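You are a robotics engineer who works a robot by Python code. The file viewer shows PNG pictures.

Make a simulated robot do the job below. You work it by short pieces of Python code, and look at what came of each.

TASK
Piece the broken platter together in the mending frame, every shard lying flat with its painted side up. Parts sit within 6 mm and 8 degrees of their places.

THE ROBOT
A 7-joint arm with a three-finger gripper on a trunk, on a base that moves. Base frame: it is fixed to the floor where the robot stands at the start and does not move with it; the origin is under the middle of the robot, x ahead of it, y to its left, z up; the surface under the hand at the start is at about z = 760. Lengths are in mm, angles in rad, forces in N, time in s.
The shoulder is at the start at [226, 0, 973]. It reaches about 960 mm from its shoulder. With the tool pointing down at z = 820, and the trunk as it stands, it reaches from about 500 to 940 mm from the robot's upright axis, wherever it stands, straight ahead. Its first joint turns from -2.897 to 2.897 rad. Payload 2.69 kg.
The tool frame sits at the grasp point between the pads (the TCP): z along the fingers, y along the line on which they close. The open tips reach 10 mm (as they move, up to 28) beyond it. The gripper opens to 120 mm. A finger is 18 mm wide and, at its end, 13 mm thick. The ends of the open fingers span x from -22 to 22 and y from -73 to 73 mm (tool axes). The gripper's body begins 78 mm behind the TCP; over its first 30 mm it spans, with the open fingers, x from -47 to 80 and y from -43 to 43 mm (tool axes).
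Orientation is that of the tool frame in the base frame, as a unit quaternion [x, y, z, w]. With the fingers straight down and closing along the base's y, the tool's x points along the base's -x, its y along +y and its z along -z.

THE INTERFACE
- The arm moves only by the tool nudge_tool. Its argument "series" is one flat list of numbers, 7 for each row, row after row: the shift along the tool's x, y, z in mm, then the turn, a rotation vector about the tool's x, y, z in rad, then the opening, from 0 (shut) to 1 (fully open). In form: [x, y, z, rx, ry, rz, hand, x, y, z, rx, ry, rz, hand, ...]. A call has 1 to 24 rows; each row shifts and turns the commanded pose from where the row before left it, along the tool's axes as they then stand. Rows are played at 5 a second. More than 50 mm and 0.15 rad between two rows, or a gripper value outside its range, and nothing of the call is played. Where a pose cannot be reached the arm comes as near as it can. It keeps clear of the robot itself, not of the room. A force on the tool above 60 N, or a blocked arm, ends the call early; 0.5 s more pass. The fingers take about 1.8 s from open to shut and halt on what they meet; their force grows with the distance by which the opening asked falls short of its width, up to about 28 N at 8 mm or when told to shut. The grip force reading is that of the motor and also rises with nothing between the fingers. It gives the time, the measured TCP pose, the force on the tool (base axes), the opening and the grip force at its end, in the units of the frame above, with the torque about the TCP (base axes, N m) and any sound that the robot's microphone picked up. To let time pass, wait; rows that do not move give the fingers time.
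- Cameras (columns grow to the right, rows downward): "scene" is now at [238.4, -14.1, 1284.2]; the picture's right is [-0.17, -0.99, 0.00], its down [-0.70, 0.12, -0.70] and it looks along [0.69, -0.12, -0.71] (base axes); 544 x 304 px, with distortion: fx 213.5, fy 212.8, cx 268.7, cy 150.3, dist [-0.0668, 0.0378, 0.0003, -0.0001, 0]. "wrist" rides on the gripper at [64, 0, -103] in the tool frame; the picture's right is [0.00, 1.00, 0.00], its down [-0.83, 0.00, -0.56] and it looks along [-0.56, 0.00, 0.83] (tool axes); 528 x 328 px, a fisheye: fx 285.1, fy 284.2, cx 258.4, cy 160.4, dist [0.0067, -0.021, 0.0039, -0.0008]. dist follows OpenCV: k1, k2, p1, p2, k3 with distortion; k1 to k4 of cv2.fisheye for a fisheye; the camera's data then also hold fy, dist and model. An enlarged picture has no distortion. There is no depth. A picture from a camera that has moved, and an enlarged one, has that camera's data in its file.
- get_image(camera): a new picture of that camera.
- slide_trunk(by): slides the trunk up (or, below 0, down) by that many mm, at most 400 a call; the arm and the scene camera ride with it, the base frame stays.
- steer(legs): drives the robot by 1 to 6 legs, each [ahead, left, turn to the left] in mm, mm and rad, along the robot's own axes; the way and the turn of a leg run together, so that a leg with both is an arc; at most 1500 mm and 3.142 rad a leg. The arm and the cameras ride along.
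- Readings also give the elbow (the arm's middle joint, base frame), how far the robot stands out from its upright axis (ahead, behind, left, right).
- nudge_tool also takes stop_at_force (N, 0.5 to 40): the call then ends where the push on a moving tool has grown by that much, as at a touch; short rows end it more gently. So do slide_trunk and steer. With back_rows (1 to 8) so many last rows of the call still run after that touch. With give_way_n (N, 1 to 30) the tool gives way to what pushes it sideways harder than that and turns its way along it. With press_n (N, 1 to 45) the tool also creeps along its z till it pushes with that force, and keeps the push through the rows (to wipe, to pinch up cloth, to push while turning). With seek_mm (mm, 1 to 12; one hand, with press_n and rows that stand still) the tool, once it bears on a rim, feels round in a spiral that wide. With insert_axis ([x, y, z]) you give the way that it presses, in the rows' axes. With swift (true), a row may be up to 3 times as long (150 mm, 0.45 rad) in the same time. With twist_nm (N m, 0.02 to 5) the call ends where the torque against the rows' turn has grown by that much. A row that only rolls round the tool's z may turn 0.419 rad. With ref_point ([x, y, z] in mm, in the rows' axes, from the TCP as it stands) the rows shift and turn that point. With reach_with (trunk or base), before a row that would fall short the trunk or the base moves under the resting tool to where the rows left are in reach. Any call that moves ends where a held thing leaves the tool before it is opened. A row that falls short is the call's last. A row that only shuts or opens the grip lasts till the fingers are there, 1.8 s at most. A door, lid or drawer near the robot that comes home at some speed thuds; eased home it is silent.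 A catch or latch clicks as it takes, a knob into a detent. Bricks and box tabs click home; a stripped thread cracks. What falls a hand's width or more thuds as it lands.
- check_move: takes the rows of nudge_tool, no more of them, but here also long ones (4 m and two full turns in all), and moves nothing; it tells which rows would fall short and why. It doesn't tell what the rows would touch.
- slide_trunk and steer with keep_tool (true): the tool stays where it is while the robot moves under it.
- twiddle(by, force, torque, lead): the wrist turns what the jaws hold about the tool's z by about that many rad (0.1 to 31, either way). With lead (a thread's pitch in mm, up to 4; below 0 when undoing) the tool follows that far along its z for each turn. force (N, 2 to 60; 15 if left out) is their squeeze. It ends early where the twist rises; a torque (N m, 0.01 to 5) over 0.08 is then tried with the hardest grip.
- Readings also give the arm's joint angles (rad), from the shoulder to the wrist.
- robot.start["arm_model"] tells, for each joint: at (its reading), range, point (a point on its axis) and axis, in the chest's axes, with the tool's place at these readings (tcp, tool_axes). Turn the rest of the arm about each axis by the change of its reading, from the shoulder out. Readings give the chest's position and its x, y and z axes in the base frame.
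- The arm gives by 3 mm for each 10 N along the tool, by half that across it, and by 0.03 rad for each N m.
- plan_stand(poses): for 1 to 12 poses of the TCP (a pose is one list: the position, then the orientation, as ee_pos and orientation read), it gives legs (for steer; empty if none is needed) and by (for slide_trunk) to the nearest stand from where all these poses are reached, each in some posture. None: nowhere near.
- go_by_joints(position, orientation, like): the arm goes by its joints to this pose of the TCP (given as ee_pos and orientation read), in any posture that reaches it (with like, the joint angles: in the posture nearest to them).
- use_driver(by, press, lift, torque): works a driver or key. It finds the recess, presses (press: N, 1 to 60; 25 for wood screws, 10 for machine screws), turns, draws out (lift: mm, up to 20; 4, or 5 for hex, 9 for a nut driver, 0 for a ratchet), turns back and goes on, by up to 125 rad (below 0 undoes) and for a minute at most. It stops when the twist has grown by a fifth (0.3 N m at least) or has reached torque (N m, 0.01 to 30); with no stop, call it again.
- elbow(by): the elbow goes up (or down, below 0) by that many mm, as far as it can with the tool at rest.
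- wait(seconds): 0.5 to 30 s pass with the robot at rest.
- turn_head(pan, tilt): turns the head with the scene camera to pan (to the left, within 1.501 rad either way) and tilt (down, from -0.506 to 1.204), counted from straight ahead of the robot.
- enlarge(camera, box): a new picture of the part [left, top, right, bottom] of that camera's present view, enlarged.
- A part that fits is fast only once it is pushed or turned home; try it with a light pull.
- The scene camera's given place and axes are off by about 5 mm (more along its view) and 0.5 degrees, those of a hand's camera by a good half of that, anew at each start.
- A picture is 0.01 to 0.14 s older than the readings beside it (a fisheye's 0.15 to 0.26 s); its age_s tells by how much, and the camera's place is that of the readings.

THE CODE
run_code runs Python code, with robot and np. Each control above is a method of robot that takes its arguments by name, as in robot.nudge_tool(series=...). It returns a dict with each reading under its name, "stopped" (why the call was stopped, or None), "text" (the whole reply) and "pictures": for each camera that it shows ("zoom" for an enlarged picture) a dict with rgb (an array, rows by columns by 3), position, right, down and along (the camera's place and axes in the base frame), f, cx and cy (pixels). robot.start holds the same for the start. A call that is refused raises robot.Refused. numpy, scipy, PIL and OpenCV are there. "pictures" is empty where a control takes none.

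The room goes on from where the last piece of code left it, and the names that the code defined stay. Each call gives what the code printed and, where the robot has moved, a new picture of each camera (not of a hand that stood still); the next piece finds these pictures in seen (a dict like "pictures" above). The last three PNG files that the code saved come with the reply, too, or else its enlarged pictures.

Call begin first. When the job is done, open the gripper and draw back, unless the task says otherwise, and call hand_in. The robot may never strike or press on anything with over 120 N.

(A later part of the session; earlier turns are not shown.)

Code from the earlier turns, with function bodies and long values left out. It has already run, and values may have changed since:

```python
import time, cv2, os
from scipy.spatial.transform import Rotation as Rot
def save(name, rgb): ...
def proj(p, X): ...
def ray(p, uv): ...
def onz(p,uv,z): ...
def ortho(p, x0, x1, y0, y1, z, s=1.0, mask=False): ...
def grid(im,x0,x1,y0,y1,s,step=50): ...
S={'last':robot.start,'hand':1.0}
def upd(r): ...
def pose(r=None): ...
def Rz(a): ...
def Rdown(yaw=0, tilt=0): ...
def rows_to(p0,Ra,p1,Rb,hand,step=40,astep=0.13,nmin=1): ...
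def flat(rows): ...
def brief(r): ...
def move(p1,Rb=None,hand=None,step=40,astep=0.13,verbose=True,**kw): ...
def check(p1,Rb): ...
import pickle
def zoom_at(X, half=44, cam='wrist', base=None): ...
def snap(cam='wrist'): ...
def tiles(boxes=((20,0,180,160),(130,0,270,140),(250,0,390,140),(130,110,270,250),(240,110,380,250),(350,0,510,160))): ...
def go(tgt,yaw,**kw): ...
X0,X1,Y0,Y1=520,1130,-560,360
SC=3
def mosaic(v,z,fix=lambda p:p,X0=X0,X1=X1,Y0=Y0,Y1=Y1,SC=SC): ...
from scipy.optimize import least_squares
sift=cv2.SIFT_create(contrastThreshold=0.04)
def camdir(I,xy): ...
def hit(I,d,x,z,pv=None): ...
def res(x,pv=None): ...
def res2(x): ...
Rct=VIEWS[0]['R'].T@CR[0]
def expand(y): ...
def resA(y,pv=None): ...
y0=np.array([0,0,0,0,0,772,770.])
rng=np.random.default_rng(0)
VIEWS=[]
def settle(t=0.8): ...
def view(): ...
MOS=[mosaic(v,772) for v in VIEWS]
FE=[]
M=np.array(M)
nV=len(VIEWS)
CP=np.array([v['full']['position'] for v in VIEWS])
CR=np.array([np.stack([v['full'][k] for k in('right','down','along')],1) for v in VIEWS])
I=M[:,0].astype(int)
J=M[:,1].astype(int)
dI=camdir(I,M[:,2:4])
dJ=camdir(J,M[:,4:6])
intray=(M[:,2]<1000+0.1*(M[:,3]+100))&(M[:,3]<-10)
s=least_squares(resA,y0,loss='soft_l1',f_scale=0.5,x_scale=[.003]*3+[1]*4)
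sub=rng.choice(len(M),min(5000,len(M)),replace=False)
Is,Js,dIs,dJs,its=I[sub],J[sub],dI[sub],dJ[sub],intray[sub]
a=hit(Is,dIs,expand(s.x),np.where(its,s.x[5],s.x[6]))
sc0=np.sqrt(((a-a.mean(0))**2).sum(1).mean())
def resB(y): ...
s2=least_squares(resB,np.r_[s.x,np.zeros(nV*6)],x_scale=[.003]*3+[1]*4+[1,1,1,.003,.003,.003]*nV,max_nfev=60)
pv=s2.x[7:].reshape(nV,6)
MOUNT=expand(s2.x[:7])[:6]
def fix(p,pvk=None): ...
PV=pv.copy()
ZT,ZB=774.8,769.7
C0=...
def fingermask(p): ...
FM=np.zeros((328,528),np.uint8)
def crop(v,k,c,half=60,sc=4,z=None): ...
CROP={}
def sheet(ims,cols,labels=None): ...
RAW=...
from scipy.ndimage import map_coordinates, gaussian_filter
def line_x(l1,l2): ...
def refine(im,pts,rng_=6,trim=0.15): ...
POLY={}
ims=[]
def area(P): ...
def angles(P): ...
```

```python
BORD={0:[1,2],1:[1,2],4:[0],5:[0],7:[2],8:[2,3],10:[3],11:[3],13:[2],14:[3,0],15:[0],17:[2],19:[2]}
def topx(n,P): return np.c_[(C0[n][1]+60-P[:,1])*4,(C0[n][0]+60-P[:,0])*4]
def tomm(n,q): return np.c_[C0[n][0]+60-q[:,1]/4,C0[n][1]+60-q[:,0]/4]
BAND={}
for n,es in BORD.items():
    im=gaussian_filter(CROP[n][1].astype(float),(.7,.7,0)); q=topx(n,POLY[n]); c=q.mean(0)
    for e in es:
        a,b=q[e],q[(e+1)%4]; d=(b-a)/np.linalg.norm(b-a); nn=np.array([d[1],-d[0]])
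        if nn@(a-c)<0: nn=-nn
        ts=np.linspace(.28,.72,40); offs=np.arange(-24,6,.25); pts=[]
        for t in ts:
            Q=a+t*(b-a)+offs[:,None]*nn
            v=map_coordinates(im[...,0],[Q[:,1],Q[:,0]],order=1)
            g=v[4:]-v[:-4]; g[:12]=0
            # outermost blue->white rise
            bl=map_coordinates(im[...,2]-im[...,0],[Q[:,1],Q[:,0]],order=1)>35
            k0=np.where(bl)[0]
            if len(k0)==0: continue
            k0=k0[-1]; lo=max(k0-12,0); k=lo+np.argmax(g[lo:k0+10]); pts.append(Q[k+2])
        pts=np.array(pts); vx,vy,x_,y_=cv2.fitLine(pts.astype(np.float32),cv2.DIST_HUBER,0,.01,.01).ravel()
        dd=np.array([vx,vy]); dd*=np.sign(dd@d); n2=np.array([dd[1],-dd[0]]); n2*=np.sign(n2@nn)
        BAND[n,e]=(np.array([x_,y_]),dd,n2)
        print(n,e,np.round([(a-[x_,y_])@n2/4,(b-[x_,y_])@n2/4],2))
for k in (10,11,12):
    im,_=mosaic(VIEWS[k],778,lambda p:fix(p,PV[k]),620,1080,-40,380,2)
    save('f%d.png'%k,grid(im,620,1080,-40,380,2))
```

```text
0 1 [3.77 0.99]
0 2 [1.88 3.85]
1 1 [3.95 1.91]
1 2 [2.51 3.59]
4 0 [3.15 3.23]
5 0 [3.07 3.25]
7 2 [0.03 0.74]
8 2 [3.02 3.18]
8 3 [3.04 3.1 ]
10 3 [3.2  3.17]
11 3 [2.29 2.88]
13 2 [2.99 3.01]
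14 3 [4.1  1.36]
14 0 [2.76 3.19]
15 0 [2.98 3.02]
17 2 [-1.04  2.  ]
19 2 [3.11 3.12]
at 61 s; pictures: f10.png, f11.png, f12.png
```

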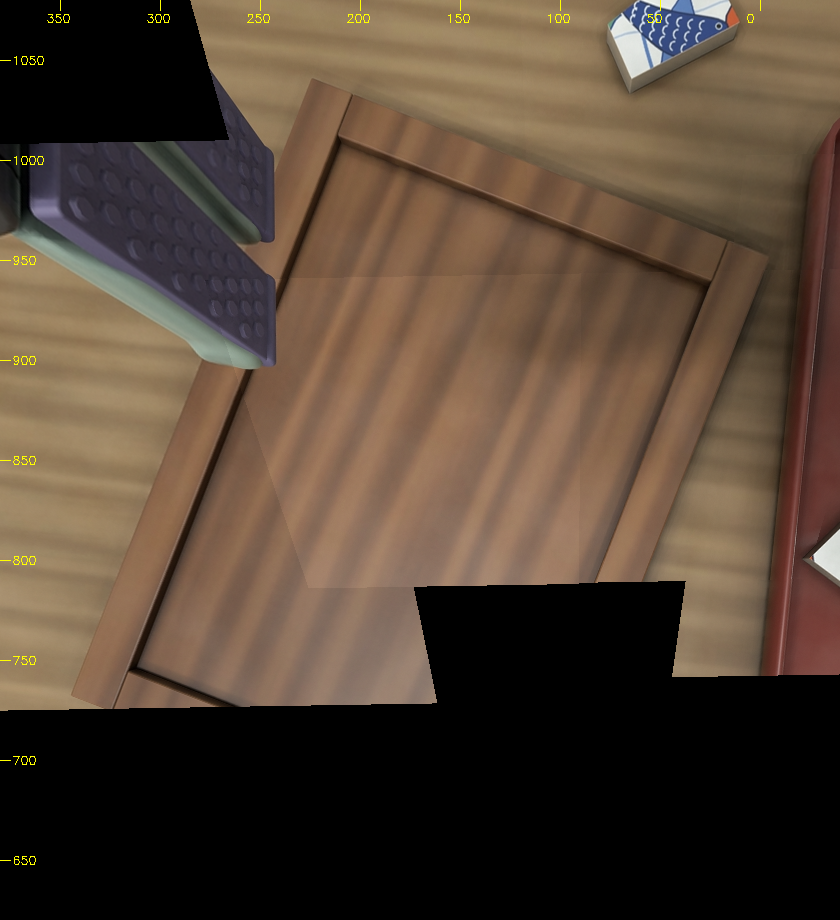

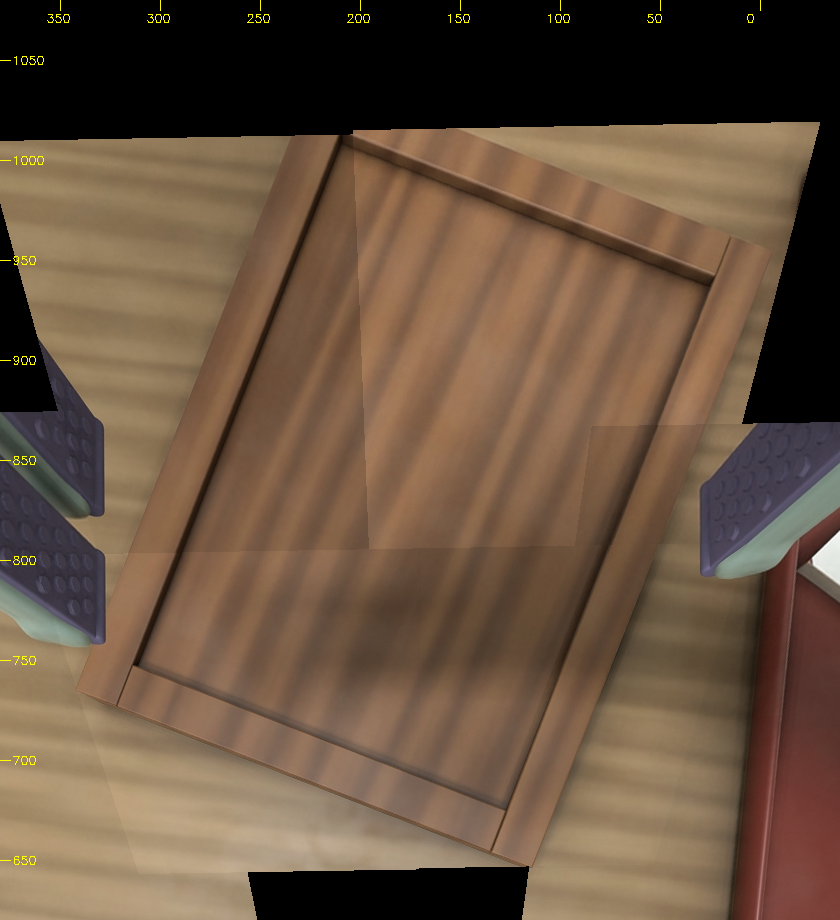

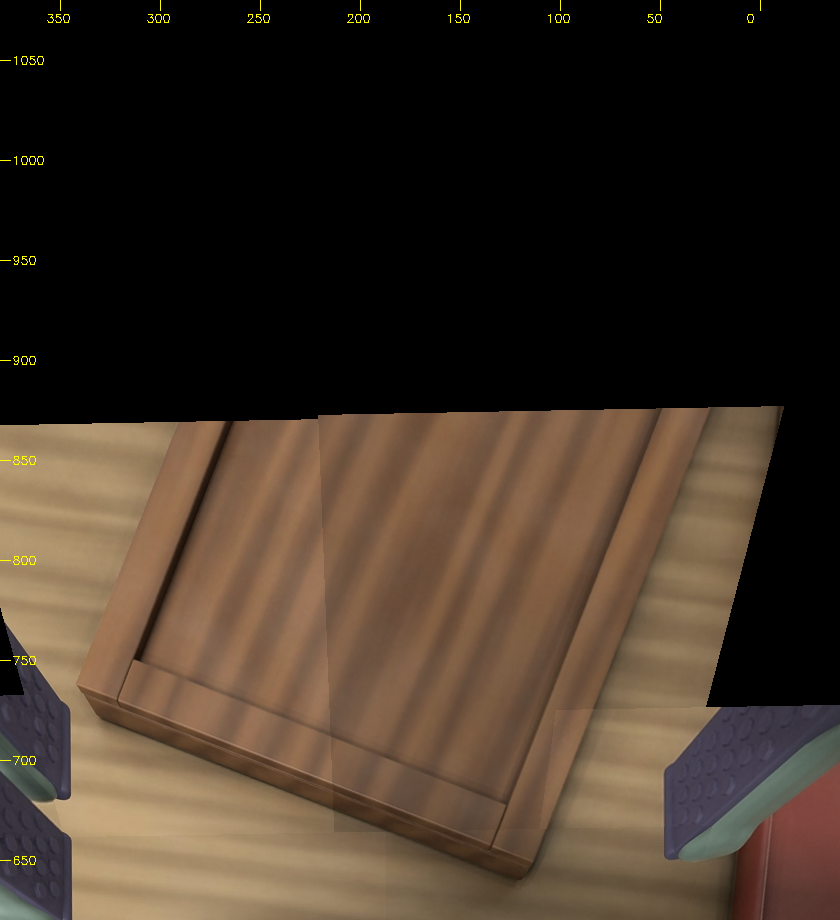

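```python
for n in BORD:
    q=topx(n,POLY[n]); L=[]
    for e in range(4):
        a,b=q[e],q[(e+1)%4]
        if (n,e) in BAND:
            p,d,nn=BAND[n,e]; L.append((p+nn*3.08*4,d))
        else: L.append((a,(b-a)/np.linalg.norm(b-a)))
    POLY[n]=tomm(n,np.array([line_x(L[i-1],L[i]) for i in range(4)]))
for n,P_ in POLY.items(): print(n,np.round(np.linalg.norm(np.roll(P_,-1,0)-P_,axis=1),1),np.round(angles(P_),1),round(area(P_)),BORD.get(n,''))
print(sum(area(p) for p in POLY.values()))
# white balanced textures and edge profiles
TEX={}
for n in POLY:
    im=CROP[n][1].astype(float); m=np.zeros(im.shape[:2],np.uint8); cv2.fillPoly(m,[np.round(topx(n,POLY[n])).astype(np.int32)],1)
    px=im[m>0]; w=np.percentile(px[px.min(1)>np.percentile(px.min(1),70)],50,axis=0)
    TEX[n]=np.clip(im/w*235,0,255)
PROF={}
for n in POLY:
    q=topx(n,POLY[n]); c=q.mean(0); f=gaussian_filter(TEX[n],(1.5,1.5,0))
    for e in range(4):
        if (n,e) in BAND: continue
        a,b=q[e],q[(e+1)%4]; Ln=np.linalg.norm(b-a); d=(b-a)/Ln; nn=np.array([d[1],-d[0]]); nn*=np.sign(nn@(a-c))
        ts=np.arange(0,Ln,2.); Q=a+ts[:,None]*d-nn*4
        PROF[n,e]=np.stack([map_coordinates(f[...,k],[Q[:,1],Q[:,0]],order=1) for k in range(3)],-1)
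cand=[]
keys=list(PROF)
for i,ka in enumerate(keys):
    for kb in keys[i+1:]:
        if ka[0]==kb[0]: continue
        A=PROF[ka][3:-3];B=PROF[kb][::-1][3:-3]; best=(-1e9,)
        for o in range(-len(B)+20,len(A)-20):
            a=A[max(o,0):min(len(A),o+len(B))]; b=B[max(-o,0):max(-o,0)+len(a)]
            d=np.linalg.norm(a-b,axis=1); info=np.minimum(np.linalg.norm(a-235,axis=1),np.linalg.norm(b-235,axis=1))
            sc=(np.where(d<55,0.15+np.minimum(info,100)/100,-1.2)).sum()/2
            if sc>best[0]: best=(sc,o/2,len(a)/2,(len(A)-len(B)-o)/2)
        cand.append((best[0],ka,kb)+best[1:])
cand.sort(reverse=True)
for c in cand[:70]: print(round(c[0],1),c[1:])
```

```text
0 [75.8 44.2 58.  30.8] [ 72.9  76.5  90.  120.5] -2398 [1, 2]
1 [68.4 70.3 45.2 58.1] [ 82.3  76.2  90.1 111.4] -3554 [1, 2]
2 [48.7 52.5 30.9 54.6] [ 82.2  78.3 106.7  92.7] -2095 
3 [48.3 47.1 59.  49.5] [96.6 96.  86.2 81.2] -2574 
4 [65.9 37.9 59.4 52. ] [ 72.5 101.9  90.2  95.4] -2758 [0]
5 [67.3 32.1 60.7 56.4] [ 68.5 108.   93.2  90.2] -2739 [0]
6 [58.5 31.3 54.3 46.7] [77.2 97.6 97.9 87.3] -2175 
7 [48.9 84.5 41.7 65.5] [ 90.1  82.1  72.  115.7] -3280 [2]
8 [50.5 56.5 58.4 43. ] [104.3  85.4  80.   90.3] -2678 [2, 3]
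9 [60.7 29.2 59.6 38.3] [ 89.7  86.8 102.   81.5] -2012 
10 [25.1 50.1 60.6 65.9] [104.2 109.8  86.3  59.8] -2316 [3]
11 [46.  62.4 75.7 58.9] [108.  100.6  75.4  76.1] -3575 [3]
12 [42.7 37.7 32.5 49.6] [70.5 97.6 99.2 92.7] -1604 
13 [43.9 99.4 44.3 76.1] [107.1  73.5  75.9 103.5] -3735 [2]
14 [68.1 25.4 82.6 55.8] [ 90.  108.7  93.9  67.4] -2949 [3, 0]
15 [45.4 47.2 30.4 65.1] [ 63.3 104.2  99.9  92.6] -2029 [0]
16 [41.7 63.2 30.4 62.3] [ 79.2  90.2  86.2 104.4] -2233 
17 [49.5 47.4 43.2 35. ] [ 83.1  85.2  78.  113.7] -1863 [2]
18 [59.1 58.4 52.7 64.7] [84.  90.  96.5 89.5] -3435 
19 [56.1 73.7 68.1 56.6] [94.9 93.9 71.5 99.7] -3962 [2]
-53964.93523913324
38.1 ((11, 2), (18, 1), -5.0, 50.5, 22.5)
36.6 ((1, 0), (12, 0), 1.5, 40.0, 24.0)
33.6 ((8, 1), (19, 3), -0.5, 53.5, 0.5)
32.0 ((1, 0), (8, 0), 18.0, 47.5, 0.0)
28.9 ((1, 3), (5, 3), -0.5, 53.0, 2.5)
28.6 ((8, 1), (12, 0), -10.0, 30.0, 24.0)
28.2 ((5, 3), (12, 0), -15.5, 24.5, 29.0)
26.4 ((16, 1), (18, 2), 0.0, 50.0, 10.5)
26.1 ((0, 0), (3, 1), 3.0, 44.5, 25.5)
25.6 ((17, 0), (19, 0), 4.0, 43.0, -10.5)
25.1 ((1, 0), (8, 1), -24.0, 30.0, 35.5)
24.9 ((8, 0), (11, 2), 0.0, 47.5, -25.5)
24.7 ((9, 0), (18, 0), -2.0, 54.5, 3.5)
23.5 ((1, 3), (8, 0), 31.0, 24.5, -23.0)
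23.3 ((2, 3), (6, 1), 13.5, 28.5, 10.0)
23.3 ((1, 3), (19, 3), 24.0, 31.5, -22.5)
23.2 ((5, 3), (19, 3), -4.5, 49.5, 4.0)
23.0 ((8, 1), (17, 1), -24.5, 20.0, 34.0)
23.0 ((4, 2), (18, 0), 3.5, 53.0, -3.5)
22.5 ((18, 0), (19, 0), 14.5, 42.0, -11.5)
22.4 ((1, 3), (12, 3), 35.0, 20.5, -26.5)
22.0 ((5, 3), (8, 0), 5.0, 47.5, 1.0)
21.7 ((5, 3), (8, 1), -29.0, 25.0, 28.5)
21.6 ((15, 2), (19, 0), -13.5, 27.5, -12.5)
21.5 ((4, 1), (17, 1), 0.0, 35.0, -9.5)
21.1 ((4, 2), (5, 2), 0.5, 56.0, -2.0)
21.0 ((12, 0), (18, 1), -27.0, 28.5, 11.5)
20.9 ((3, 3), (19, 0), 6.5, 40.5, -13.0)
20.8 ((1, 0), (19, 3), 11.0, 54.0, 0.5)
20.7 ((3, 0), (18, 0), -1.5, 45.5, -9.5)
20.4 ((3, 0), (15, 2), 0.0, 27.5, 18.0)
20.3 ((3, 3), (4, 2), -7.5, 47.0, -2.0)
20.1 ((4, 2), (17, 0), -0.5, 46.5, 10.0)
20.1 ((2, 0), (15, 2), 17.0, 27.5, 1.5)
19.9 ((9, 0), (15, 2), 0.0, 27.5, 30.5)
19.9 ((2, 0), (3, 3), 17.5, 28.5, -18.5)
19.8 ((1, 3), (12, 0), 16.0, 39.5, -0.5)
19.8 ((2, 3), (6, 2), 1.0, 51.0, -0.5)
19.7 ((12, 3), (19, 0), 1.5, 45.5, -8.0)
19.7 ((8, 0), (12, 0), 12.5, 35.0, -5.0)
19.5 ((1, 3), (8, 1), 0.5, 54.0, 1.0)
19.5 ((8, 1), (18, 1), -35.5, 20.0, 34.0)
19.4 ((1, 0), (5, 3), -32.5, 21.0, 44.5)
19.4 ((4, 2), (12, 3), -3.5, 43.5, 13.0)
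19.3 ((5, 3), (15, 2), 11.0, 27.5, 15.0)
19.0 ((12, 3), (18, 1), 30.5, 16.5, -39.0)
18.9 ((8, 0), (12, 3), 27.0, 20.5, -26.5)
18.8 ((1, 3), (18, 1), 31.0, 24.5, -31.0)
18.6 ((8, 0), (19, 3), 17.0, 30.5, -23.5)
18.5 ((5, 2), (9, 1), -2.0, 24.5, 33.5)
18.5 ((10, 2), (17, 3), 23.5, 32.5, 2.0)
18.4 ((12, 3), (15, 2), 31.0, 16.0, -11.5)
18.4 ((1, 3), (15, 2), 39.5, 16.0, -11.5)
18.4 ((4, 2), (8, 1), -37.0, 17.0, 39.5)
18.1 ((12, 0), (15, 3), -33.5, 29.0, 11.0)
17.8 ((18, 1), (19, 0), -38.0, 15.5, 40.0)
17.8 ((9, 0), (12, 0), -24.5, 15.5, 42.5)
17.8 ((1, 3), (18, 0), 38.0, 17.5, -39.0)
17.6 ((5, 3), (18, 1), -32.0, 23.5, 30.0)
17.5 ((7, 1), (17, 3), 49.5, 32.5, 0.0)
17.4 ((3, 3), (7, 3), 22.0, 25.0, -38.0)
17.2 ((3, 3), (18, 0), 32.0, 15.0, -41.5)
17.2 ((3, 3), (17, 0), 32.0, 15.0, -32.0)
17.2 ((3, 3), (8, 0), 32.0, 15.0, -32.5)
17.2 ((9, 3), (19, 0), -1.0, 35.5, -17.0)
17.2 ((15, 2), (18, 0), 11.5, 16.0, -40.5)
17.2 ((3, 0), (12, 0), -24.0, 16.0, 29.5)
17.0 ((11, 2), (19, 0), -29.5, 24.0, 49.0)
16.7 ((3, 3), (5, 2), 32.5, 14.5, -43.5)
16.6 ((3, 0), (5, 3), -38.0, 15.5, 30.0)
at 61 s; pictures: none, as the robot has not moved
```

```python
def R2(a): return np.array([[np.cos(a),-np.sin(a)],[np.sin(a),np.cos(a)]])
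def centroid(P):
    Q=np.roll(P,-1,0); cr=P[:,0]*Q[:,1]-P[:,1]*Q[:,0]
    return ((P+Q)*cr[:,None]).sum(0)/(3*cr.sum())
CEN={n:centroid(P_) for n,P_ in POLY.items()}
LOC={n:POLY[n]-CEN[n] for n in POLY}   # shard's own frame = base axes at the start
def xf(T,P): return np.asarray(P)@R2(T[2]).T+T[:2]
def put_edge(n,e,p,d):
    a,b=LOC[n][e],LOC[n][(e+1)%4]; th=np.arctan2(d[1],d[0])-np.arctan2(*(b-a)[::-1])
    return np.r_[np.array(p)-R2(th)@a,th]
PW,PH=281.5,197.
SOL={}
def elen(n,e): return np.linalg.norm(LOC[n][(e+1)%4]-LOC[n][e])
def side(lst,p,d,Ltot):
    g=(Ltot-sum(elen(*k) for k in lst))/(len(lst)-1); p=np.array(p,float); d=np.array(d,float)
    for k in lst:
        if k[0] not in SOL: SOL[k[0]]=put_edge(*k,p,d)
        p=p+d*(elen(*k)+g)
    print(g)
side([(1,2),(5,0),(4,0),(17,2),(14,3)],(-PW/2,PH/2),(1,0),PW)
side([(14,0),(19,2),(8,2)],(PW/2,PH/2),(0,-1),PH)
side([(8,3),(11,3),(7,2),(15,0),(13,2),(0,1)],(PW/2,-PH/2),(-1,0),PW)
side([(0,2),(10,3),(1,1)],(-PW/2,-PH/2),(0,1),PH)
def render(SOL,sc=4,W=320,H=240,label=True):
    out=np.full((H*sc,W*sc,3),60,np.uint8)
    uu,vv=np.meshgrid(np.arange(W*sc)/sc-W/2,H/2-np.arange(H*sc)/sc)
    for n,T in SOL.items():
        l=(np.stack([uu,vv],-1)-T[:2])@R2(T[2])+CEN[n]
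        mx=((C0[n][1]+60-l[...,1])*4).astype(np.float32); my=((C0[n][0]+60-l[...,0])*4).astype(np.float32)
        im=cv2.remap(TEX[n].astype(np.uint8),mx,my,cv2.INTER_LINEAR)
        P=xf(T,LOC[n]); q=np.c_[(P[:,0]+W/2)*sc,(H/2-P[:,1])*sc]
        m=np.zeros(out.shape[:2],np.uint8); cv2.fillPoly(m,[np.round(q*16).astype(np.int32)],1,cv2.LINE_8,4)
        out[m>0]=im[m>0]
        if label:
            cv2.putText(out,str(n),tuple(int(x) for x in q.mean(0)),0,0.9,(200,0,200),2)
            for i,p in enumerate(q): cv2.putText(out,str(i),tuple(int(x) for x in p-(p-q.mean(0))*0.15+[-5,5]),0,0.45,(0,0,0),1)
    return out
save('a.png',render(SOL))
```

```text
1.0181120030335506
1.1770370190906476
0.7845074945119791
1.3982346248379542
at 61 s; pictures: a.png
```

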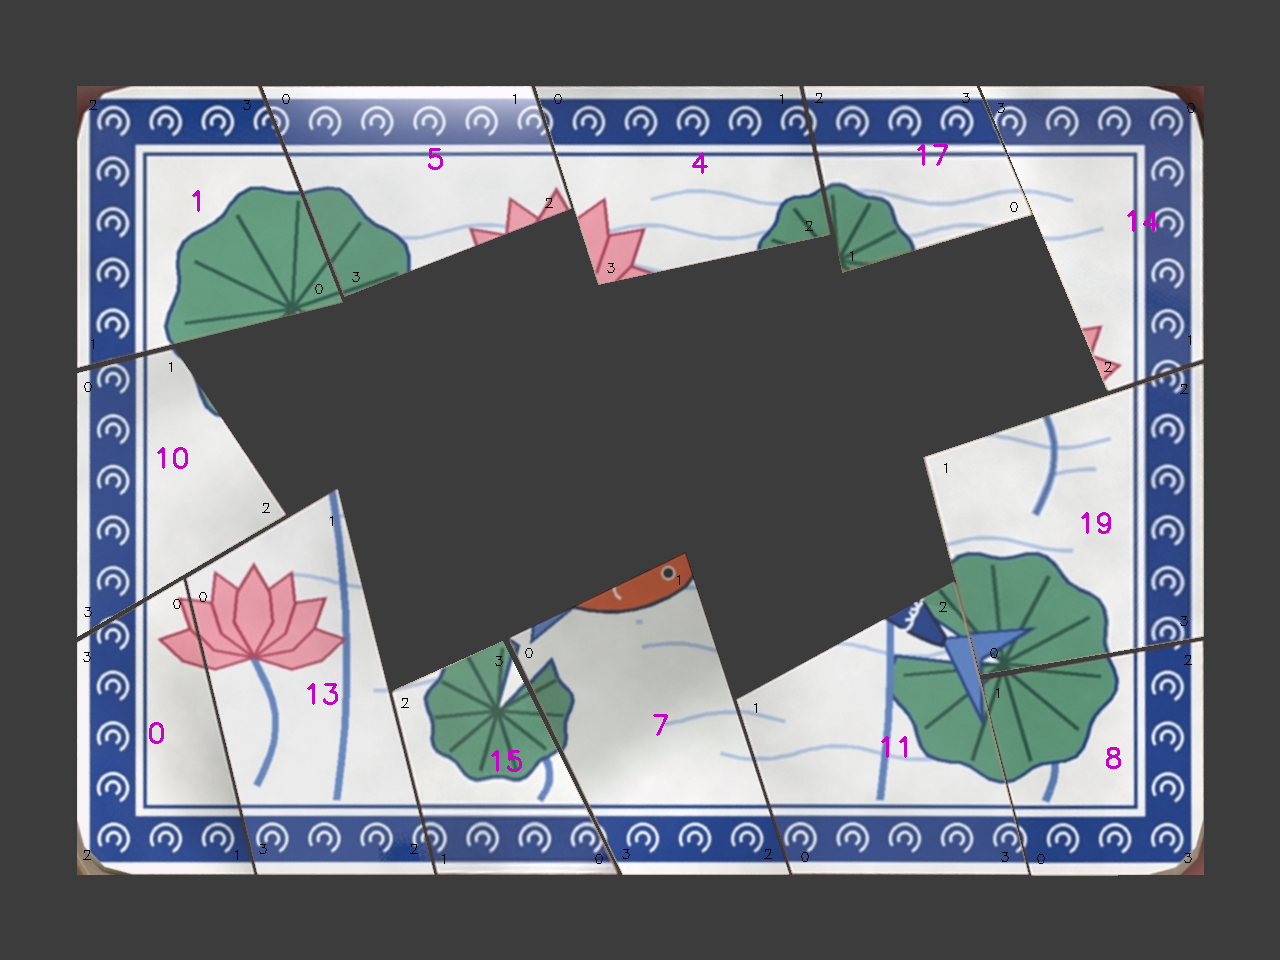

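```python
def against(n,e,m,f,end=0):
    # edge e of n against edge f of m; end=0: n's start vertex at m's end vertex
    P=xf(SOL[m],LOC[m]); a,b=P[(f+1)%4],P[f]; d=(b-a)/np.linalg.norm(b-a); nn=np.array([d[1],-d[0]])
    p=a if end==0 else b-d*elen(n,e)
    SOL[n]=put_edge(n,e,p+nn*0.9,d)
against(12,0,1,0,1); against(9,0,5,2); against(18,0,4,2); against(3,0,17,0); against(16,3,11,1); against(2,0,15,2,1); against(6,2,2,3)
def pairs(SOL,tol=3.0):
    out=[]; Ps={n:xf(SOL[n],LOC[n]) for n in SOL}
    for n in Ps:
      for m in Ps:
        if m<=n: continue
        for e in range(4):
          for f in range(4):
            a,b=Ps[n][e],Ps[n][(e+1)%4]; c,d=Ps[m][f],Ps[m][(f+1)%4]
            L=np.linalg.norm(b-a); u=(b-a)/L; w=(d-c)/np.linalg.norm(d-c)
            if u@w>-0.995: continue
            t0=max(0,(d-a)@u); t1=min(L,(c-a)@u)
            if t1-t0<4: continue
            nn=np.array([-u[1],u[0]]); nw=np.array([-w[1],w[0]])
            g=[(a+u*t-c)@nw for t in(t0,t1)]
            if max(np.abs(g))<tol: out.append((n,e,m,f,t0/L,t1/L,t1-t0))
    return out
PR=pairs(SOL,4); print(len(PR))
def gaps(sol,PR=PR):
    Ps={n:xf(sol[n],LOC[n]) for n in sol}; r=[]
    for n,e,m,f,t0,t1,l in PR:
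        a,b=Ps[n][e],Ps[n][(e+1)%4]; c,d=Ps[m][f],Ps[m][(f+1)%4]; w=(d-c)/np.linalg.norm(d-c); nw=np.array([-w[1],w[0]])
        r+= [(a+(b-a)*t-c)@nw for t in(t0,t1)]
    return np.array(r)
SIDE={(1,2):0,(5,0):0,(4,0):0,(17,2):0,(14,3):0,(14,0):1,(19,2):1,(8,2):1,(8,3):2,(11,3):2,(7,2):2,(15,0):2,(13,2):2,(0,1):2,(0,2):3,(10,3):3,(1,1):3}
NRM=np.array([[0,1],[1,0],[0,-1],[-1,0.]])
def resS(x):
    sol={n:x[3*n:3*n+3] for n in range(20)}; g,w,h=x[60:]
    r=list(gaps(sol)-g)
    for (n,e),k in SIDE.items():
        P=xf(sol[n],LOC[n][[e,(e+1)%4]]); r+=list(P@NRM[k]-(h if k%2==0 else w)/2)
    return np.array(r)
sS=least_squares(resS,np.r_[np.concatenate([SOL[n] for n in range(20)]),1,PW,PH])
print(sS.x[60:],sS.fun.std(),np.abs(sS.fun).max())
SOL={n:sS.x[3*n:3*n+3] for n in range(20)}
save('a.png',render(SOL))
```

```text
43
[  0.486  280.0352 195.6341] 0.14564248009281294 0.6588067020430449
at 61 s; pictures: a.png
```

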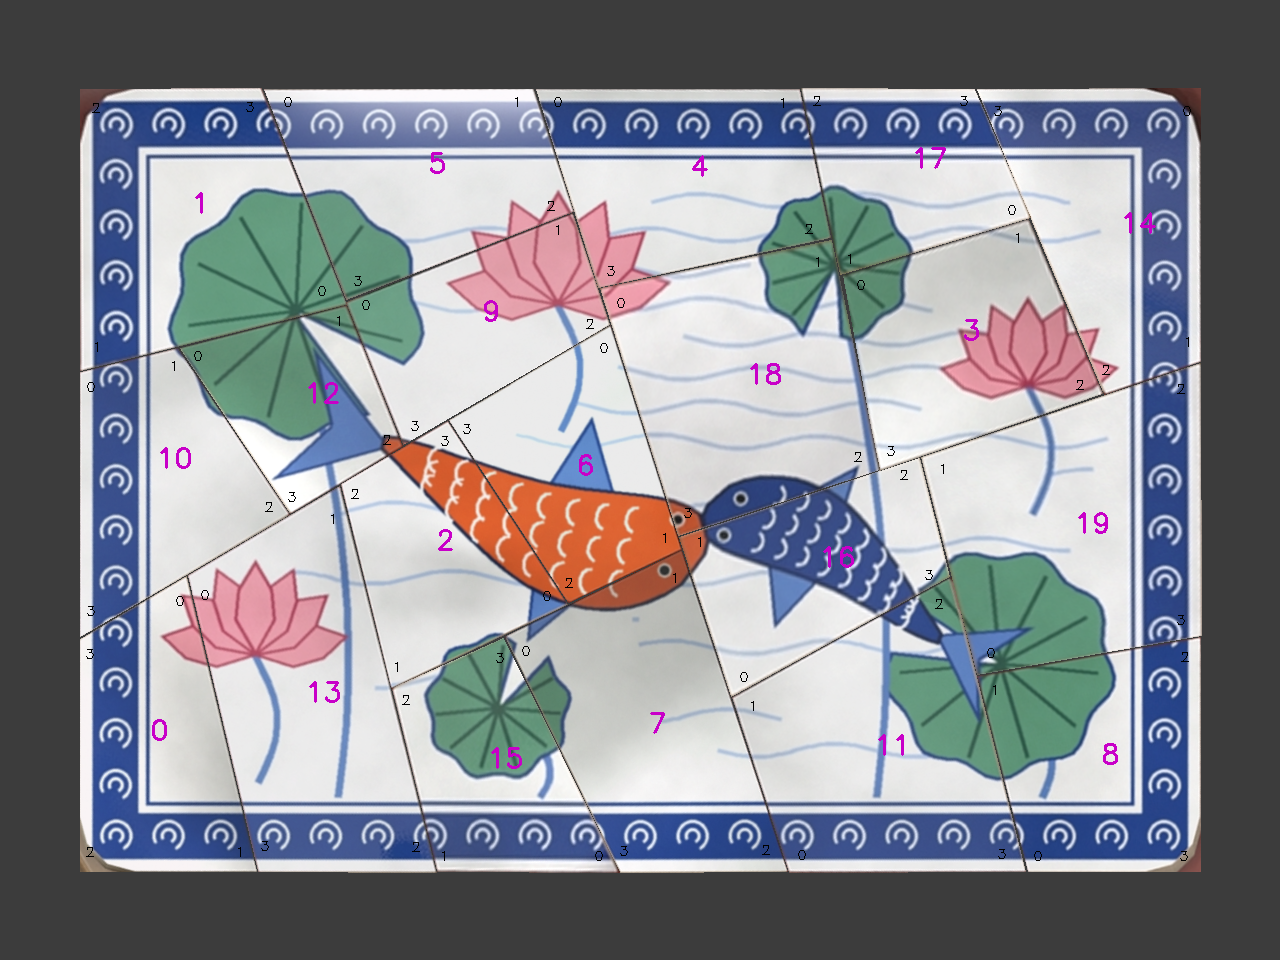

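```python
pickle.dump(dict(SOL=SOL,LOC=LOC,CEN=CEN,TEX=TEX,C0=C0,MOUNT=MOUNT),open('model.pkl','wb'))
def qt(R): return [float(x) for x in Rot.from_matrix(R).as_quat()]
pts=[(582,235),(585,-143),(583,-442),(928,-480),(1030,-390),(1065,38),(990,195),(700,140),(760,290)]
print(robot.plan_stand(poses=[[x,y,800.]+qt(Rdown(-1.0)) for x,y in pts])['text'])
print(robot.plan_stand(poses=[[x,y,800.]+qt(Rdown(-1.0)) for x,y in pts[3:]])['text'])
AM=robot.start['arm_model']
AT=np.array(AM['at']);RG=np.array(AM['range']);PT=np.array(AM['point']);AX=np.array(AM['axis']);AX/=np.linalg.norm(AX,axis=1,keepdims=True)
def fk(q):
    R=np.eye(3);t=np.zeros(3); pts=[]
    for i in range(7):
        pts.append(R@PT[i]+t)
        Ri=Rot.from_rotvec(AX[i]*(q[i]-AT[i])).as_matrix(); ti=PT[i]-Ri@PT[i]
        t=R@ti+t; R=R@Ri
    return R@np.array(AM['tcp'])+t, R@np.array(AM['tool_axes']).T, pts
print(fk(S['last']['joint angles'])[0]+S['last']['chest position'],S['last']['ee_pos'])
r=robot.turn_head(pan=0,tilt=1.2)
```

```text
legs: None
by: None
legs: None
by: None
[578.29   198.1492 948.7778] [578.0, 196.7, 948.6]
at 62 s; pictures: scene, wrist
```

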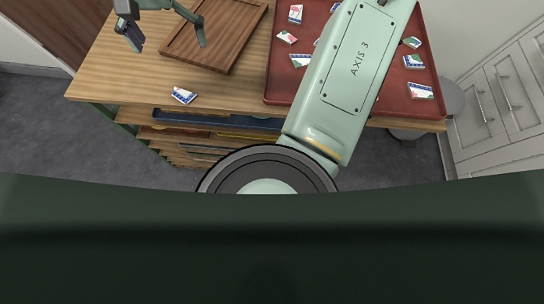

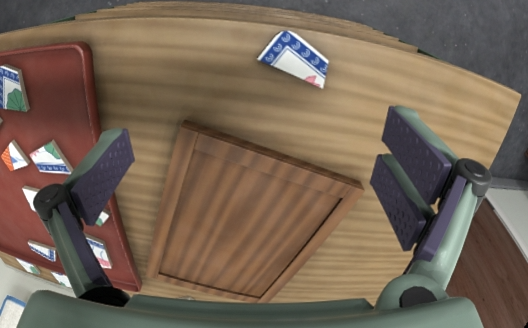

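```python
robot.turn_head(pan=0.0,tilt=0.75)
def prep(rgb,sig):
    f=rgb.astype(np.float32); return cv2.GaussianBlur(f,(0,0),sig) if sig>0.3 else f
def inset(P,d):
    c=P.mean(0); L=[]
    for i in range(len(P)):
        a,b=P[i],P[(i+1)%len(P)]; u=(b-a)/np.linalg.norm(b-a); nn=np.array([u[1],-u[0]]); nn*=np.sign(nn@(a-c)); L.append((a-nn*d,u))
    return np.array([line_x(L[i-1],L[i]) for i in range(len(P))])
TM={}
def template(n,sig):
    if (n,sig) in TM: return TM[n,sig]
    m=np.zeros((480,480),np.uint8); cv2.fillPoly(m,[np.round(topx(n,inset(POLY[n],0.7+1.3*sig))).astype(np.int32)],1)
    if n in CORNER:
        cv2.circle(m,tuple(int(x) for x in topx(n,POLY[n])[CORNER[n]]),int(4*(8+2*sig)),0,-1)
    f=prep(TEX[n],sig*4)
    g=np.sqrt((cv2.Sobel(f,-1,1,0)**2+cv2.Sobel(f,-1,0,1)**2).sum(2))
    yy,xx=np.nonzero(m); w=np.minimum(g[yy,xx],np.percentile(g[yy,xx],90))+0.06*np.percentile(g[yy,xx],90)
    k=np.random.default_rng(n).choice(len(xx),min(2500,len(xx)),replace=False,p=w/w.sum())
    TM[n,sig]=(tomm(n,np.c_[xx[k],yy[k]].astype(float))-CEN[n], f[yy[k],xx[k]])
    return TM[n,sig]
CORNER={0:2,1:2,8:3,14:0}
def to3(T,l):
    # T: x,y,theta,z,tiltx,tilty
    p=np.c_[l@R2(T[2]).T,np.zeros(len(l))]
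    if len(T)>4 and (T[4] or T[5]): p=p@Rot.from_rotvec([T[4],T[5],0]).as_matrix().T
    return p+[T[0],T[1],T[3]]
def align(n,pics,T0,free=(0,1,2),sigs=(2.0,1.0,0.5,0.25),block=None):
    T=np.zeros(6); T[:len(T0)]=T0; free=list(free); sc=np.array([1,1,.03,2,.05,.05])[free]
    if isinstance(pics,dict): pics=[pics]
    for sig in sigs:
        l,c=template(n,sig); X=to3(T,l); data=[]; used=np.zeros(len(l),bool)
        for p in pics:
            U=proj(p,X); h,w=p['rgb'].shape[:2]; ppm=p['f']/((X.mean(0)-p['position'])@p['along']); mg=4+2*sig*ppm
            ok=(U[:,0]>mg)&(U[:,0]<w-mg)&(U[:,1]>mg)&(U[:,1]<h-mg)&~used
            if block is not None: ok&=~block(p,X,sig)
            if ok.sum()<60: continue
            used|=ok
            data.append((p,prep(p['rgb'],np.sqrt(max((sig*ppm*0.95)**2+(0.2*ppm)**2-0.7,0))),l[ok],c[ok]))
        if not data: return T,9e9,0
        fr=free if sig<=1.0 else [k for k in free if k<3]; s_=np.array([1,1,.03,2,.05,.05])[fr]
        def rr(x,full=False):
            t=T.copy(); t[fr]+=x*s_; out=[]
            for p,f,l_,c_ in data:
                U=proj(p,to3(t,l_))
                v=np.stack([map_coordinates(f[...,k],[U[:,1],U[:,0]],order=1,mode='nearest') for k in range(3)],-1)
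                B=np.c_[np.ones(len(l_)),l_/30]
                for k in range(3):
                    A=np.c_[B*c_[:,k:k+1]/200,B]
                    co=np.linalg.solve(A.T@A+1e-6*np.eye(6),A.T@v[:,k]); gain=max(co[0]/200,0.4)
                    out.append((v[:,k]-A@co)/gain)
            return np.concatenate(out)
        def jac(x):
            J=[]
            for k in range(len(x)):
                d=np.zeros(len(x)); d[k]=0.15*sig; J.append((rr(x+d)-rr(x-d))/(0.3*sig))
            return np.array(J).T
        s=least_squares(rr,np.zeros(len(fr)),jac,loss='soft_l1',f_scale=8,max_nfev=15,xtol=1e-3,ftol=1e-4)
        T[fr]+=s.x*s_
    return T,float(np.sqrt(np.mean(s.fun**2))),used.mean()
def shot(X,rad=45):
    # enlarged, calibrated picture round the point X
    p=S['pic']['wrist']; f=fix(p); X=np.array(X,float)
    ring=X+rad*np.c_[np.cos(np.arange(12)*np.pi/6),np.sin(np.arange(12)*np.pi/6),np.zeros(12)]
    return shot_pts(ring)
def shot_pts(pts,mg=4):
    f=fix(S['pic']['wrist']); U=proj(f,pts); lo=U.min(0)-mg; hi=U.max(0)+mg
    b=[int(max(lo[0],0)),int(max(lo[1],0)),int(min(hi[0],528)),int(min(hi[1],328))]
    z=dict(robot.enlarge(camera='wrist',box=b)['pictures']['zoom']); return fix(z)
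WHERE={n:np.array([*CEN[n],0,C0[n][2]]) for n in CEN}
go([700,-190,950],0,verbose=False); go([700,-190,850],0); settle(); snap()
t0=time.time(); z=shot_pts(to3(WHERE[6],LOC[6]*1.2)); print(time.time()-t0)
print(WHERE[6]); print(align(6,z,WHERE[6]),time.time()-t0); print(align(6,z,WHERE[6],free=range(6)),time.time()-t0)
```

```text
pos [700.1, -192.0, 852.2] F [0.6, -0.7, -0.2] w 120.0 gf 0.1 stop None
1.0211687088012695
[ 697.89   -191.9489    0.      774.8   ]
(array([ 696.9466, -191.1027,   -0.0014,  774.8   ,    0.    ,    0.    ]), 8.648586970334323, np.float64(1.0)) 1.3545374870300293
(array([ 697.1855, -191.1368,   -0.0016,  774.0975,   -0.0015,    0.0068]), 7.972503223708652, np.float64(1.0)) 1.7639403343200684
at 68 s; pictures: scene, wrist, 306_zoom.png
```

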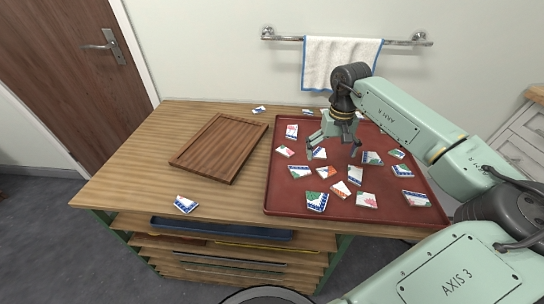

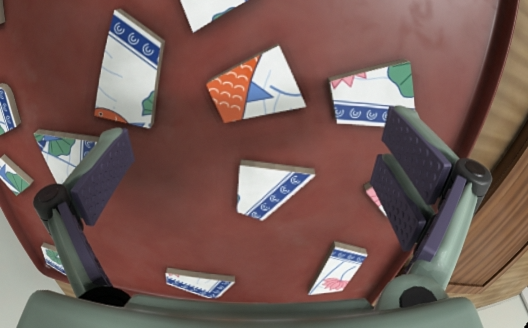

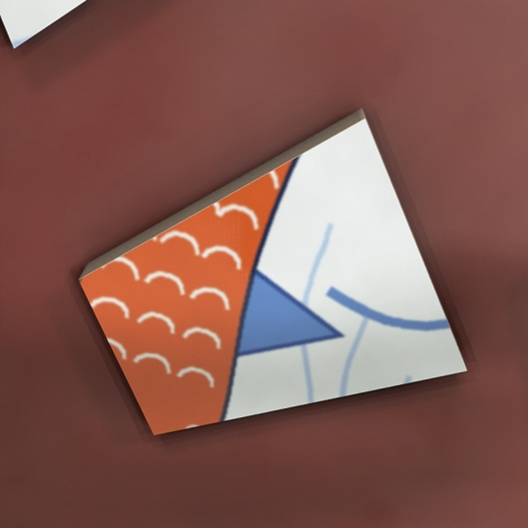

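```python
def step(d,dyaw=0,hand=None,n=1,**kw):
    # shift in base axes from the commanded pose
    p0,Ra=pose()
    if hand is not None: S['hand']=hand
    rows=rows_to(p0,Ra,p0+np.array(d,float),Rz(dyaw)@Ra,S['hand'],nmin=n)
    return upd(robot.nudge_tool(series=flat(rows),**kw))
ref=z; Tref=align(6,z,WHERE[6],free=range(6))[0]; p_ref=pose()[0]; cum=np.zeros(3); Tl=Tref
for d in [(0,0,0),(0.5,0,0),(0.5,0,0),(0.5,0,0),(-0.5,0,0),(-0.5,0,0),(0,1,0),(0,1,0),(0,-1,0),(0,0,-5),(0,0,-5),(0,0,-5),(0,0,15),(5,0,0),(-5.5,-1,0)]:
    step(d); settle(0.6); snap(); cum+=d
    z=shot_pts(to3(WHERE[6],LOC[6]*1.2)); z2=dict(z)
    for k in('position','right','down','along'): z2[k]=ref[k]
    g=Tref.copy(); g[[0,1,3]]-=cum
    T=align(6,z2,g,free=(0,1,2,3))[0]
    print(cum,'true',np.round((Tref-T)[[0,1,3]],2),round((Tref-T)[2]*1e3,1),'read',np.round(pose()[0]-p_ref,1),'cam',np.round(z['position']-ref['position'],1),np.round((z['along']-ref['along'])*1e3,1))
```

```text
[0. 0. 0.] true [0.01 0.01 0.07] -0.0 read [0. 0. 0.] cam [0. 0. 0.] [-0. -0. -0.]
[0.5 0.  0. ] true [ 0.04 -0.01 -1.21] -0.0 read [ 1.3  0.6 -1.3] cam [-0.3 -1.1 -0.3] [0.9 1.6 0.6]
[1. 0. 0.] true [ 0.04 -0.03 -1.19] -0.1 read [ 1.3  0.6 -1.3] cam [-0.3 -1.2 -0.2] [0.9 1.6 0.6]
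[1.5 0.  0. ] true [ 1.02  0.03 -0.94] -0.2 read [ 0.6  0.4 -0.9] cam [ 1.1 -0.5 -0.3] [0.6 1.3 0.4]
[1. 0. 0.] true [ 0.99  0.03 -0.93] -0.2 read [ 0.6  0.4 -0.9] cam [ 1.1 -0.5 -0.3] [0.6 1.3 0.4]
[0.5 0.  0. ] true [-0.58  0.08 -1.67] 0.0 read [-0.6 -0.6 -2. ] cam [-0.6 -0.5 -0.3] [ 1.7 -0.2  1.1]
[0.5 1.  0. ] true [-0.59  1.57 -1.68] 0.3 read [ 0.2  2.1 -1. ] cam [-1.2  1.4 -0.7] [1.6 1.1 1.1]
[0.5 2.  0. ] true [-0.64  2.63 -1.39] 0.3 read [ 0.   3.4 -0.6] cam [-0.4  2.1  0.1] [-0.5 -0.2 -0.3]
[0.5 1.  0. ] true [-0.66  1.5  -1.44] 0.0 read [ 0.9  1.6 -1.9] cam [-1.2 -0.  -0.7] [1.5 2.  1. ]
[ 0.5  1.  -5. ] true [-0.62  1.57 -6.56] 0.0 read [-0.6  2.8 -6.5] cam [-0.4  0.8 -6.5] [ 0.1 -0.1  0.1]
[  0.5   1.  -10. ] true [ -0.6    1.55 -12.27] 0.1 read [ -0.3   2.  -11. ] cam [ -0.3   0.1 -11.1] [1.  1.2 0.7]
[  0.5   1.  -15. ] true [ -0.53   0.99 -17.85] 0.2 read [  0.8   2.4 -17.7] cam [ -0.9  -0.6 -16.9] [ 0.7 -0.4  0.4]
[0.5 1.  0. ] true [-0.5   2.2  -2.94] 0.2 read [ 0.   3.2 -2.1] cam [ 0.1  2.2 -2. ] [1.2 1.  0.8]
[5.5 1.  0. ] true [ 3.51  1.23 -2.78] -0.4 read [ 5.   1.7 -2.1] cam [ 3.9 -0.7 -1.4] [1.  1.7 0.6]
[0. 0. 0.] true [-1.52  1.04 -2.46] 0.0 read [-1.3  0.8 -1.8] cam [-1.3  0.4 -1.5] [-0.2  2.4 -0.1]
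at 84 s; pictures: scene, wrist, 359_zoom.png, 363_zoom.png, 367_zoom.png
```

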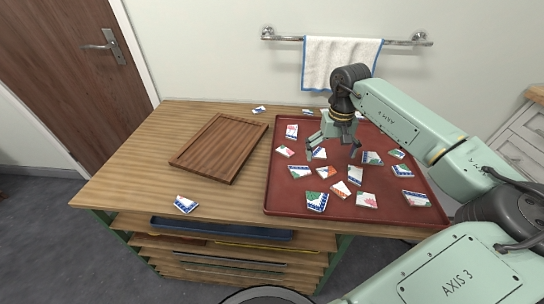

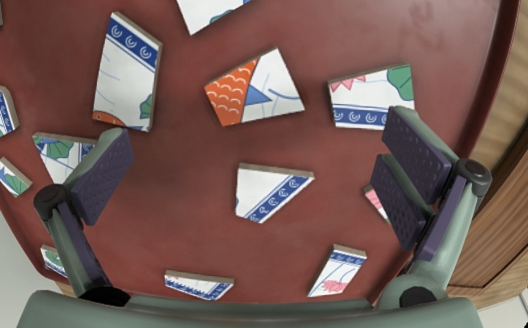

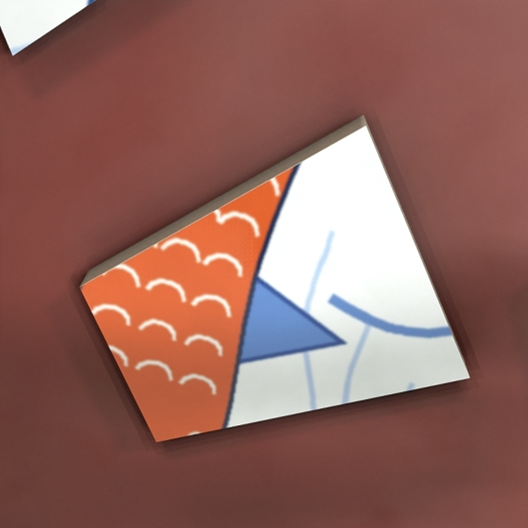

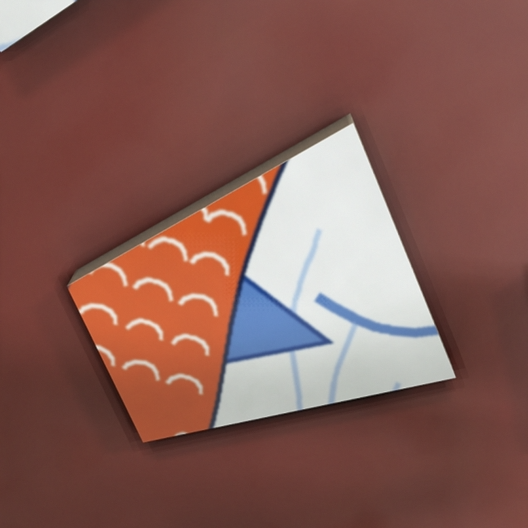

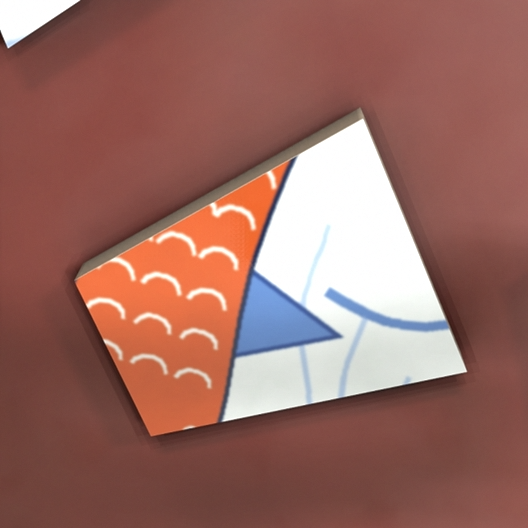

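```python
def touch(dist=12,per=0.6,f=3,d=(0,0,-1)):
    p0,Ra=pose(); n=min(24,int(round(dist/per))); v=Ra.T@np.array(d,float)*per
    r=upd(robot.nudge_tool(series=flat([list(v)+[0,0,0,S['hand']]]*n),stop_at_force=f))
    return r
def grip(w):
    S['hand']=float(np.clip(w/120,0,1)); return upd(robot.nudge_tool(series=[0,0,0,0,0,0,S['hand']]))
go([760,-190,880],-1.5,verbose=False); go([848,-185,850],-3.1)
r=grip(80); print(brief(r))
go([848,-185,798],-3.1)
for i in range(2):
    r=touch(); print(brief(r))
    if r['stopped']: break
print(r['text'])
r=settle(); print(brief(r)); snap()
z=shot_pts(to3(WHERE[10],LOC[10]*1.2)); T,e,u=align(10,z,WHERE[10],free=(0,1,2,3)); print(T,e,u,z['position'], z['position'][2]-T[3])
```

```text
pos [849.6, -186.3, 850.4] F [0.6, -0.5, -0.2] w 120.0 gf 0.0 stop None
pos [849.1, -185.3, 850.0] F [-0.9, 0.3, -0.3] w 80.2 gf 0.0 stop None
pos [847.6, -186.2, 800.6] F [0.5, -0.4, -0.3] w 80.2 gf 0.0 stop None
pos [847.8, -184.6, 788.9] F [-0.3, -0.4, 1.6] w 80.2 gf 0.0 stop None
pos [847.7, -184.9, 788.9] F [-1.0, -0.1, 0.9] w 80.2 gf 0.0 stop stopped in row 5: the force on the tool changed by as much as was asked; the commanded pose now lies on the row's line, as far along as the tool got
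t: 97.7
ee_pos: [847.7, -184.9, 788.9]
orientation: [1.0, 0.021, -0.002, 0.0]
force: [-1.0, -0.1, 0.9]
ft_torque: [-0.03, 0.01, -0.05]
gripper_width: 80.2
grasp_force: 0.0
joint angles: [0.827, 1.78, -1.765, 1.098, -1.297, 1.501, 0.199]
elbow: [491.0, -235.0, 1038.7]
joints allow a turn about the tool's z of: [2.967, -3.142]
trunk travel left (down, up): [-550.0, 63.0]
robot x, y, heading: [2.5, -0.0, 0.003]
stands out: [935.0, 306.0, 306.0, 309.0]
chest position: [126.3, -0.2, 972.5]
chest axes: [[1.0, -0.0001, 0.0001], [0.0001, 1.0, 0.0], [-0.0001, 0.0, 1.0]]
head pan, tilt: [-0.002, 0.75]
stopped in row 5: the force on the tool changed by as much as was asked; the commanded pose now lies on the row's line, as far along as the tool got
pos [847.7, -184.8, 788.9] F [-0.4, -1.1, 0.4] w 80.2 gf 0.1 stop None
[ 762.291  -177.6332   -0.0821  757.9705    0.        0.    ] 81.80068301681213 1.0 [ 912.7693 -183.1415  891.9974] 134.02697246153537
at 98 s; pictures: scene, wrist, 380_zoom.png
```

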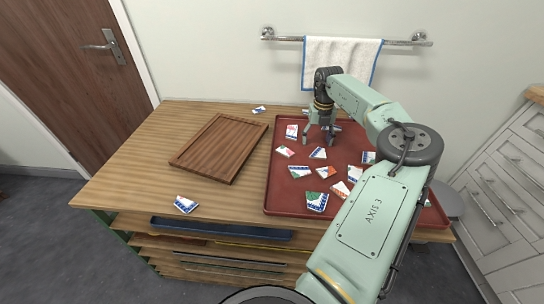

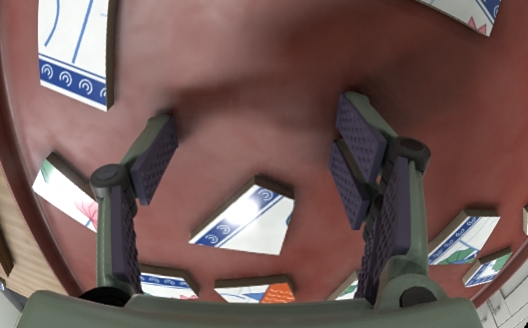

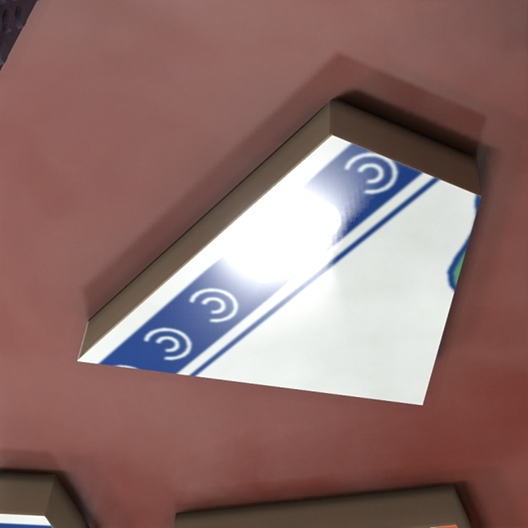

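```python
TOUCH=[(80.2,pose()[0][2],z,S['pic']['wrist'])]
for w in (100,60,40,20,0):
    step([0,0,9]); grip(w); settle(0.5)
    for i in range(3):
        r=touch()
        if r['stopped']: break
    r=settle(); print(brief(r)); snap()
    z=shot_pts(to3(WHERE[10],LOC[10]*1.2)); TOUCH.append((r['gripper_width'],pose()[0][2],z,S['pic']['wrist'])); print(z['position'])
step([0,0,30])
save('a.png',sheet([t[3]['rgb'] for t in TOUCH],3))
```

```text
pos [846.6, -184.9, 783.2] F [-0.3, -0.8, 0.3] w 100.1 gf 0.5 stop None
[ 912.5672 -184.0444  887.396 ]
pos [846.7, -184.4, 791.6] F [0.2, 0.0, -0.5] w 59.9 gf 0.0 stop None
[ 913.4657 -181.5464  895.102 ]
pos [848.0, -184.8, 794.3] F [-0.1, -0.2, 0.4] w 40.1 gf 0.0 stop None
[ 913.3683 -182.1429  896.9975]
pos [847.0, -185.2, 792.3] F [0.3, 0.3, -0.4] w 19.8 gf 0.0 stop None
[ 912.9688 -181.7422  896.8984]
pos [847.3, -184.5, 791.5] F [0.0, 0.5, 0.4] w 0.0 gf 23.1 stop None
[ 913.0652 -183.0471  894.5959]
at 133 s; pictures: scene, wrist, a.png
```

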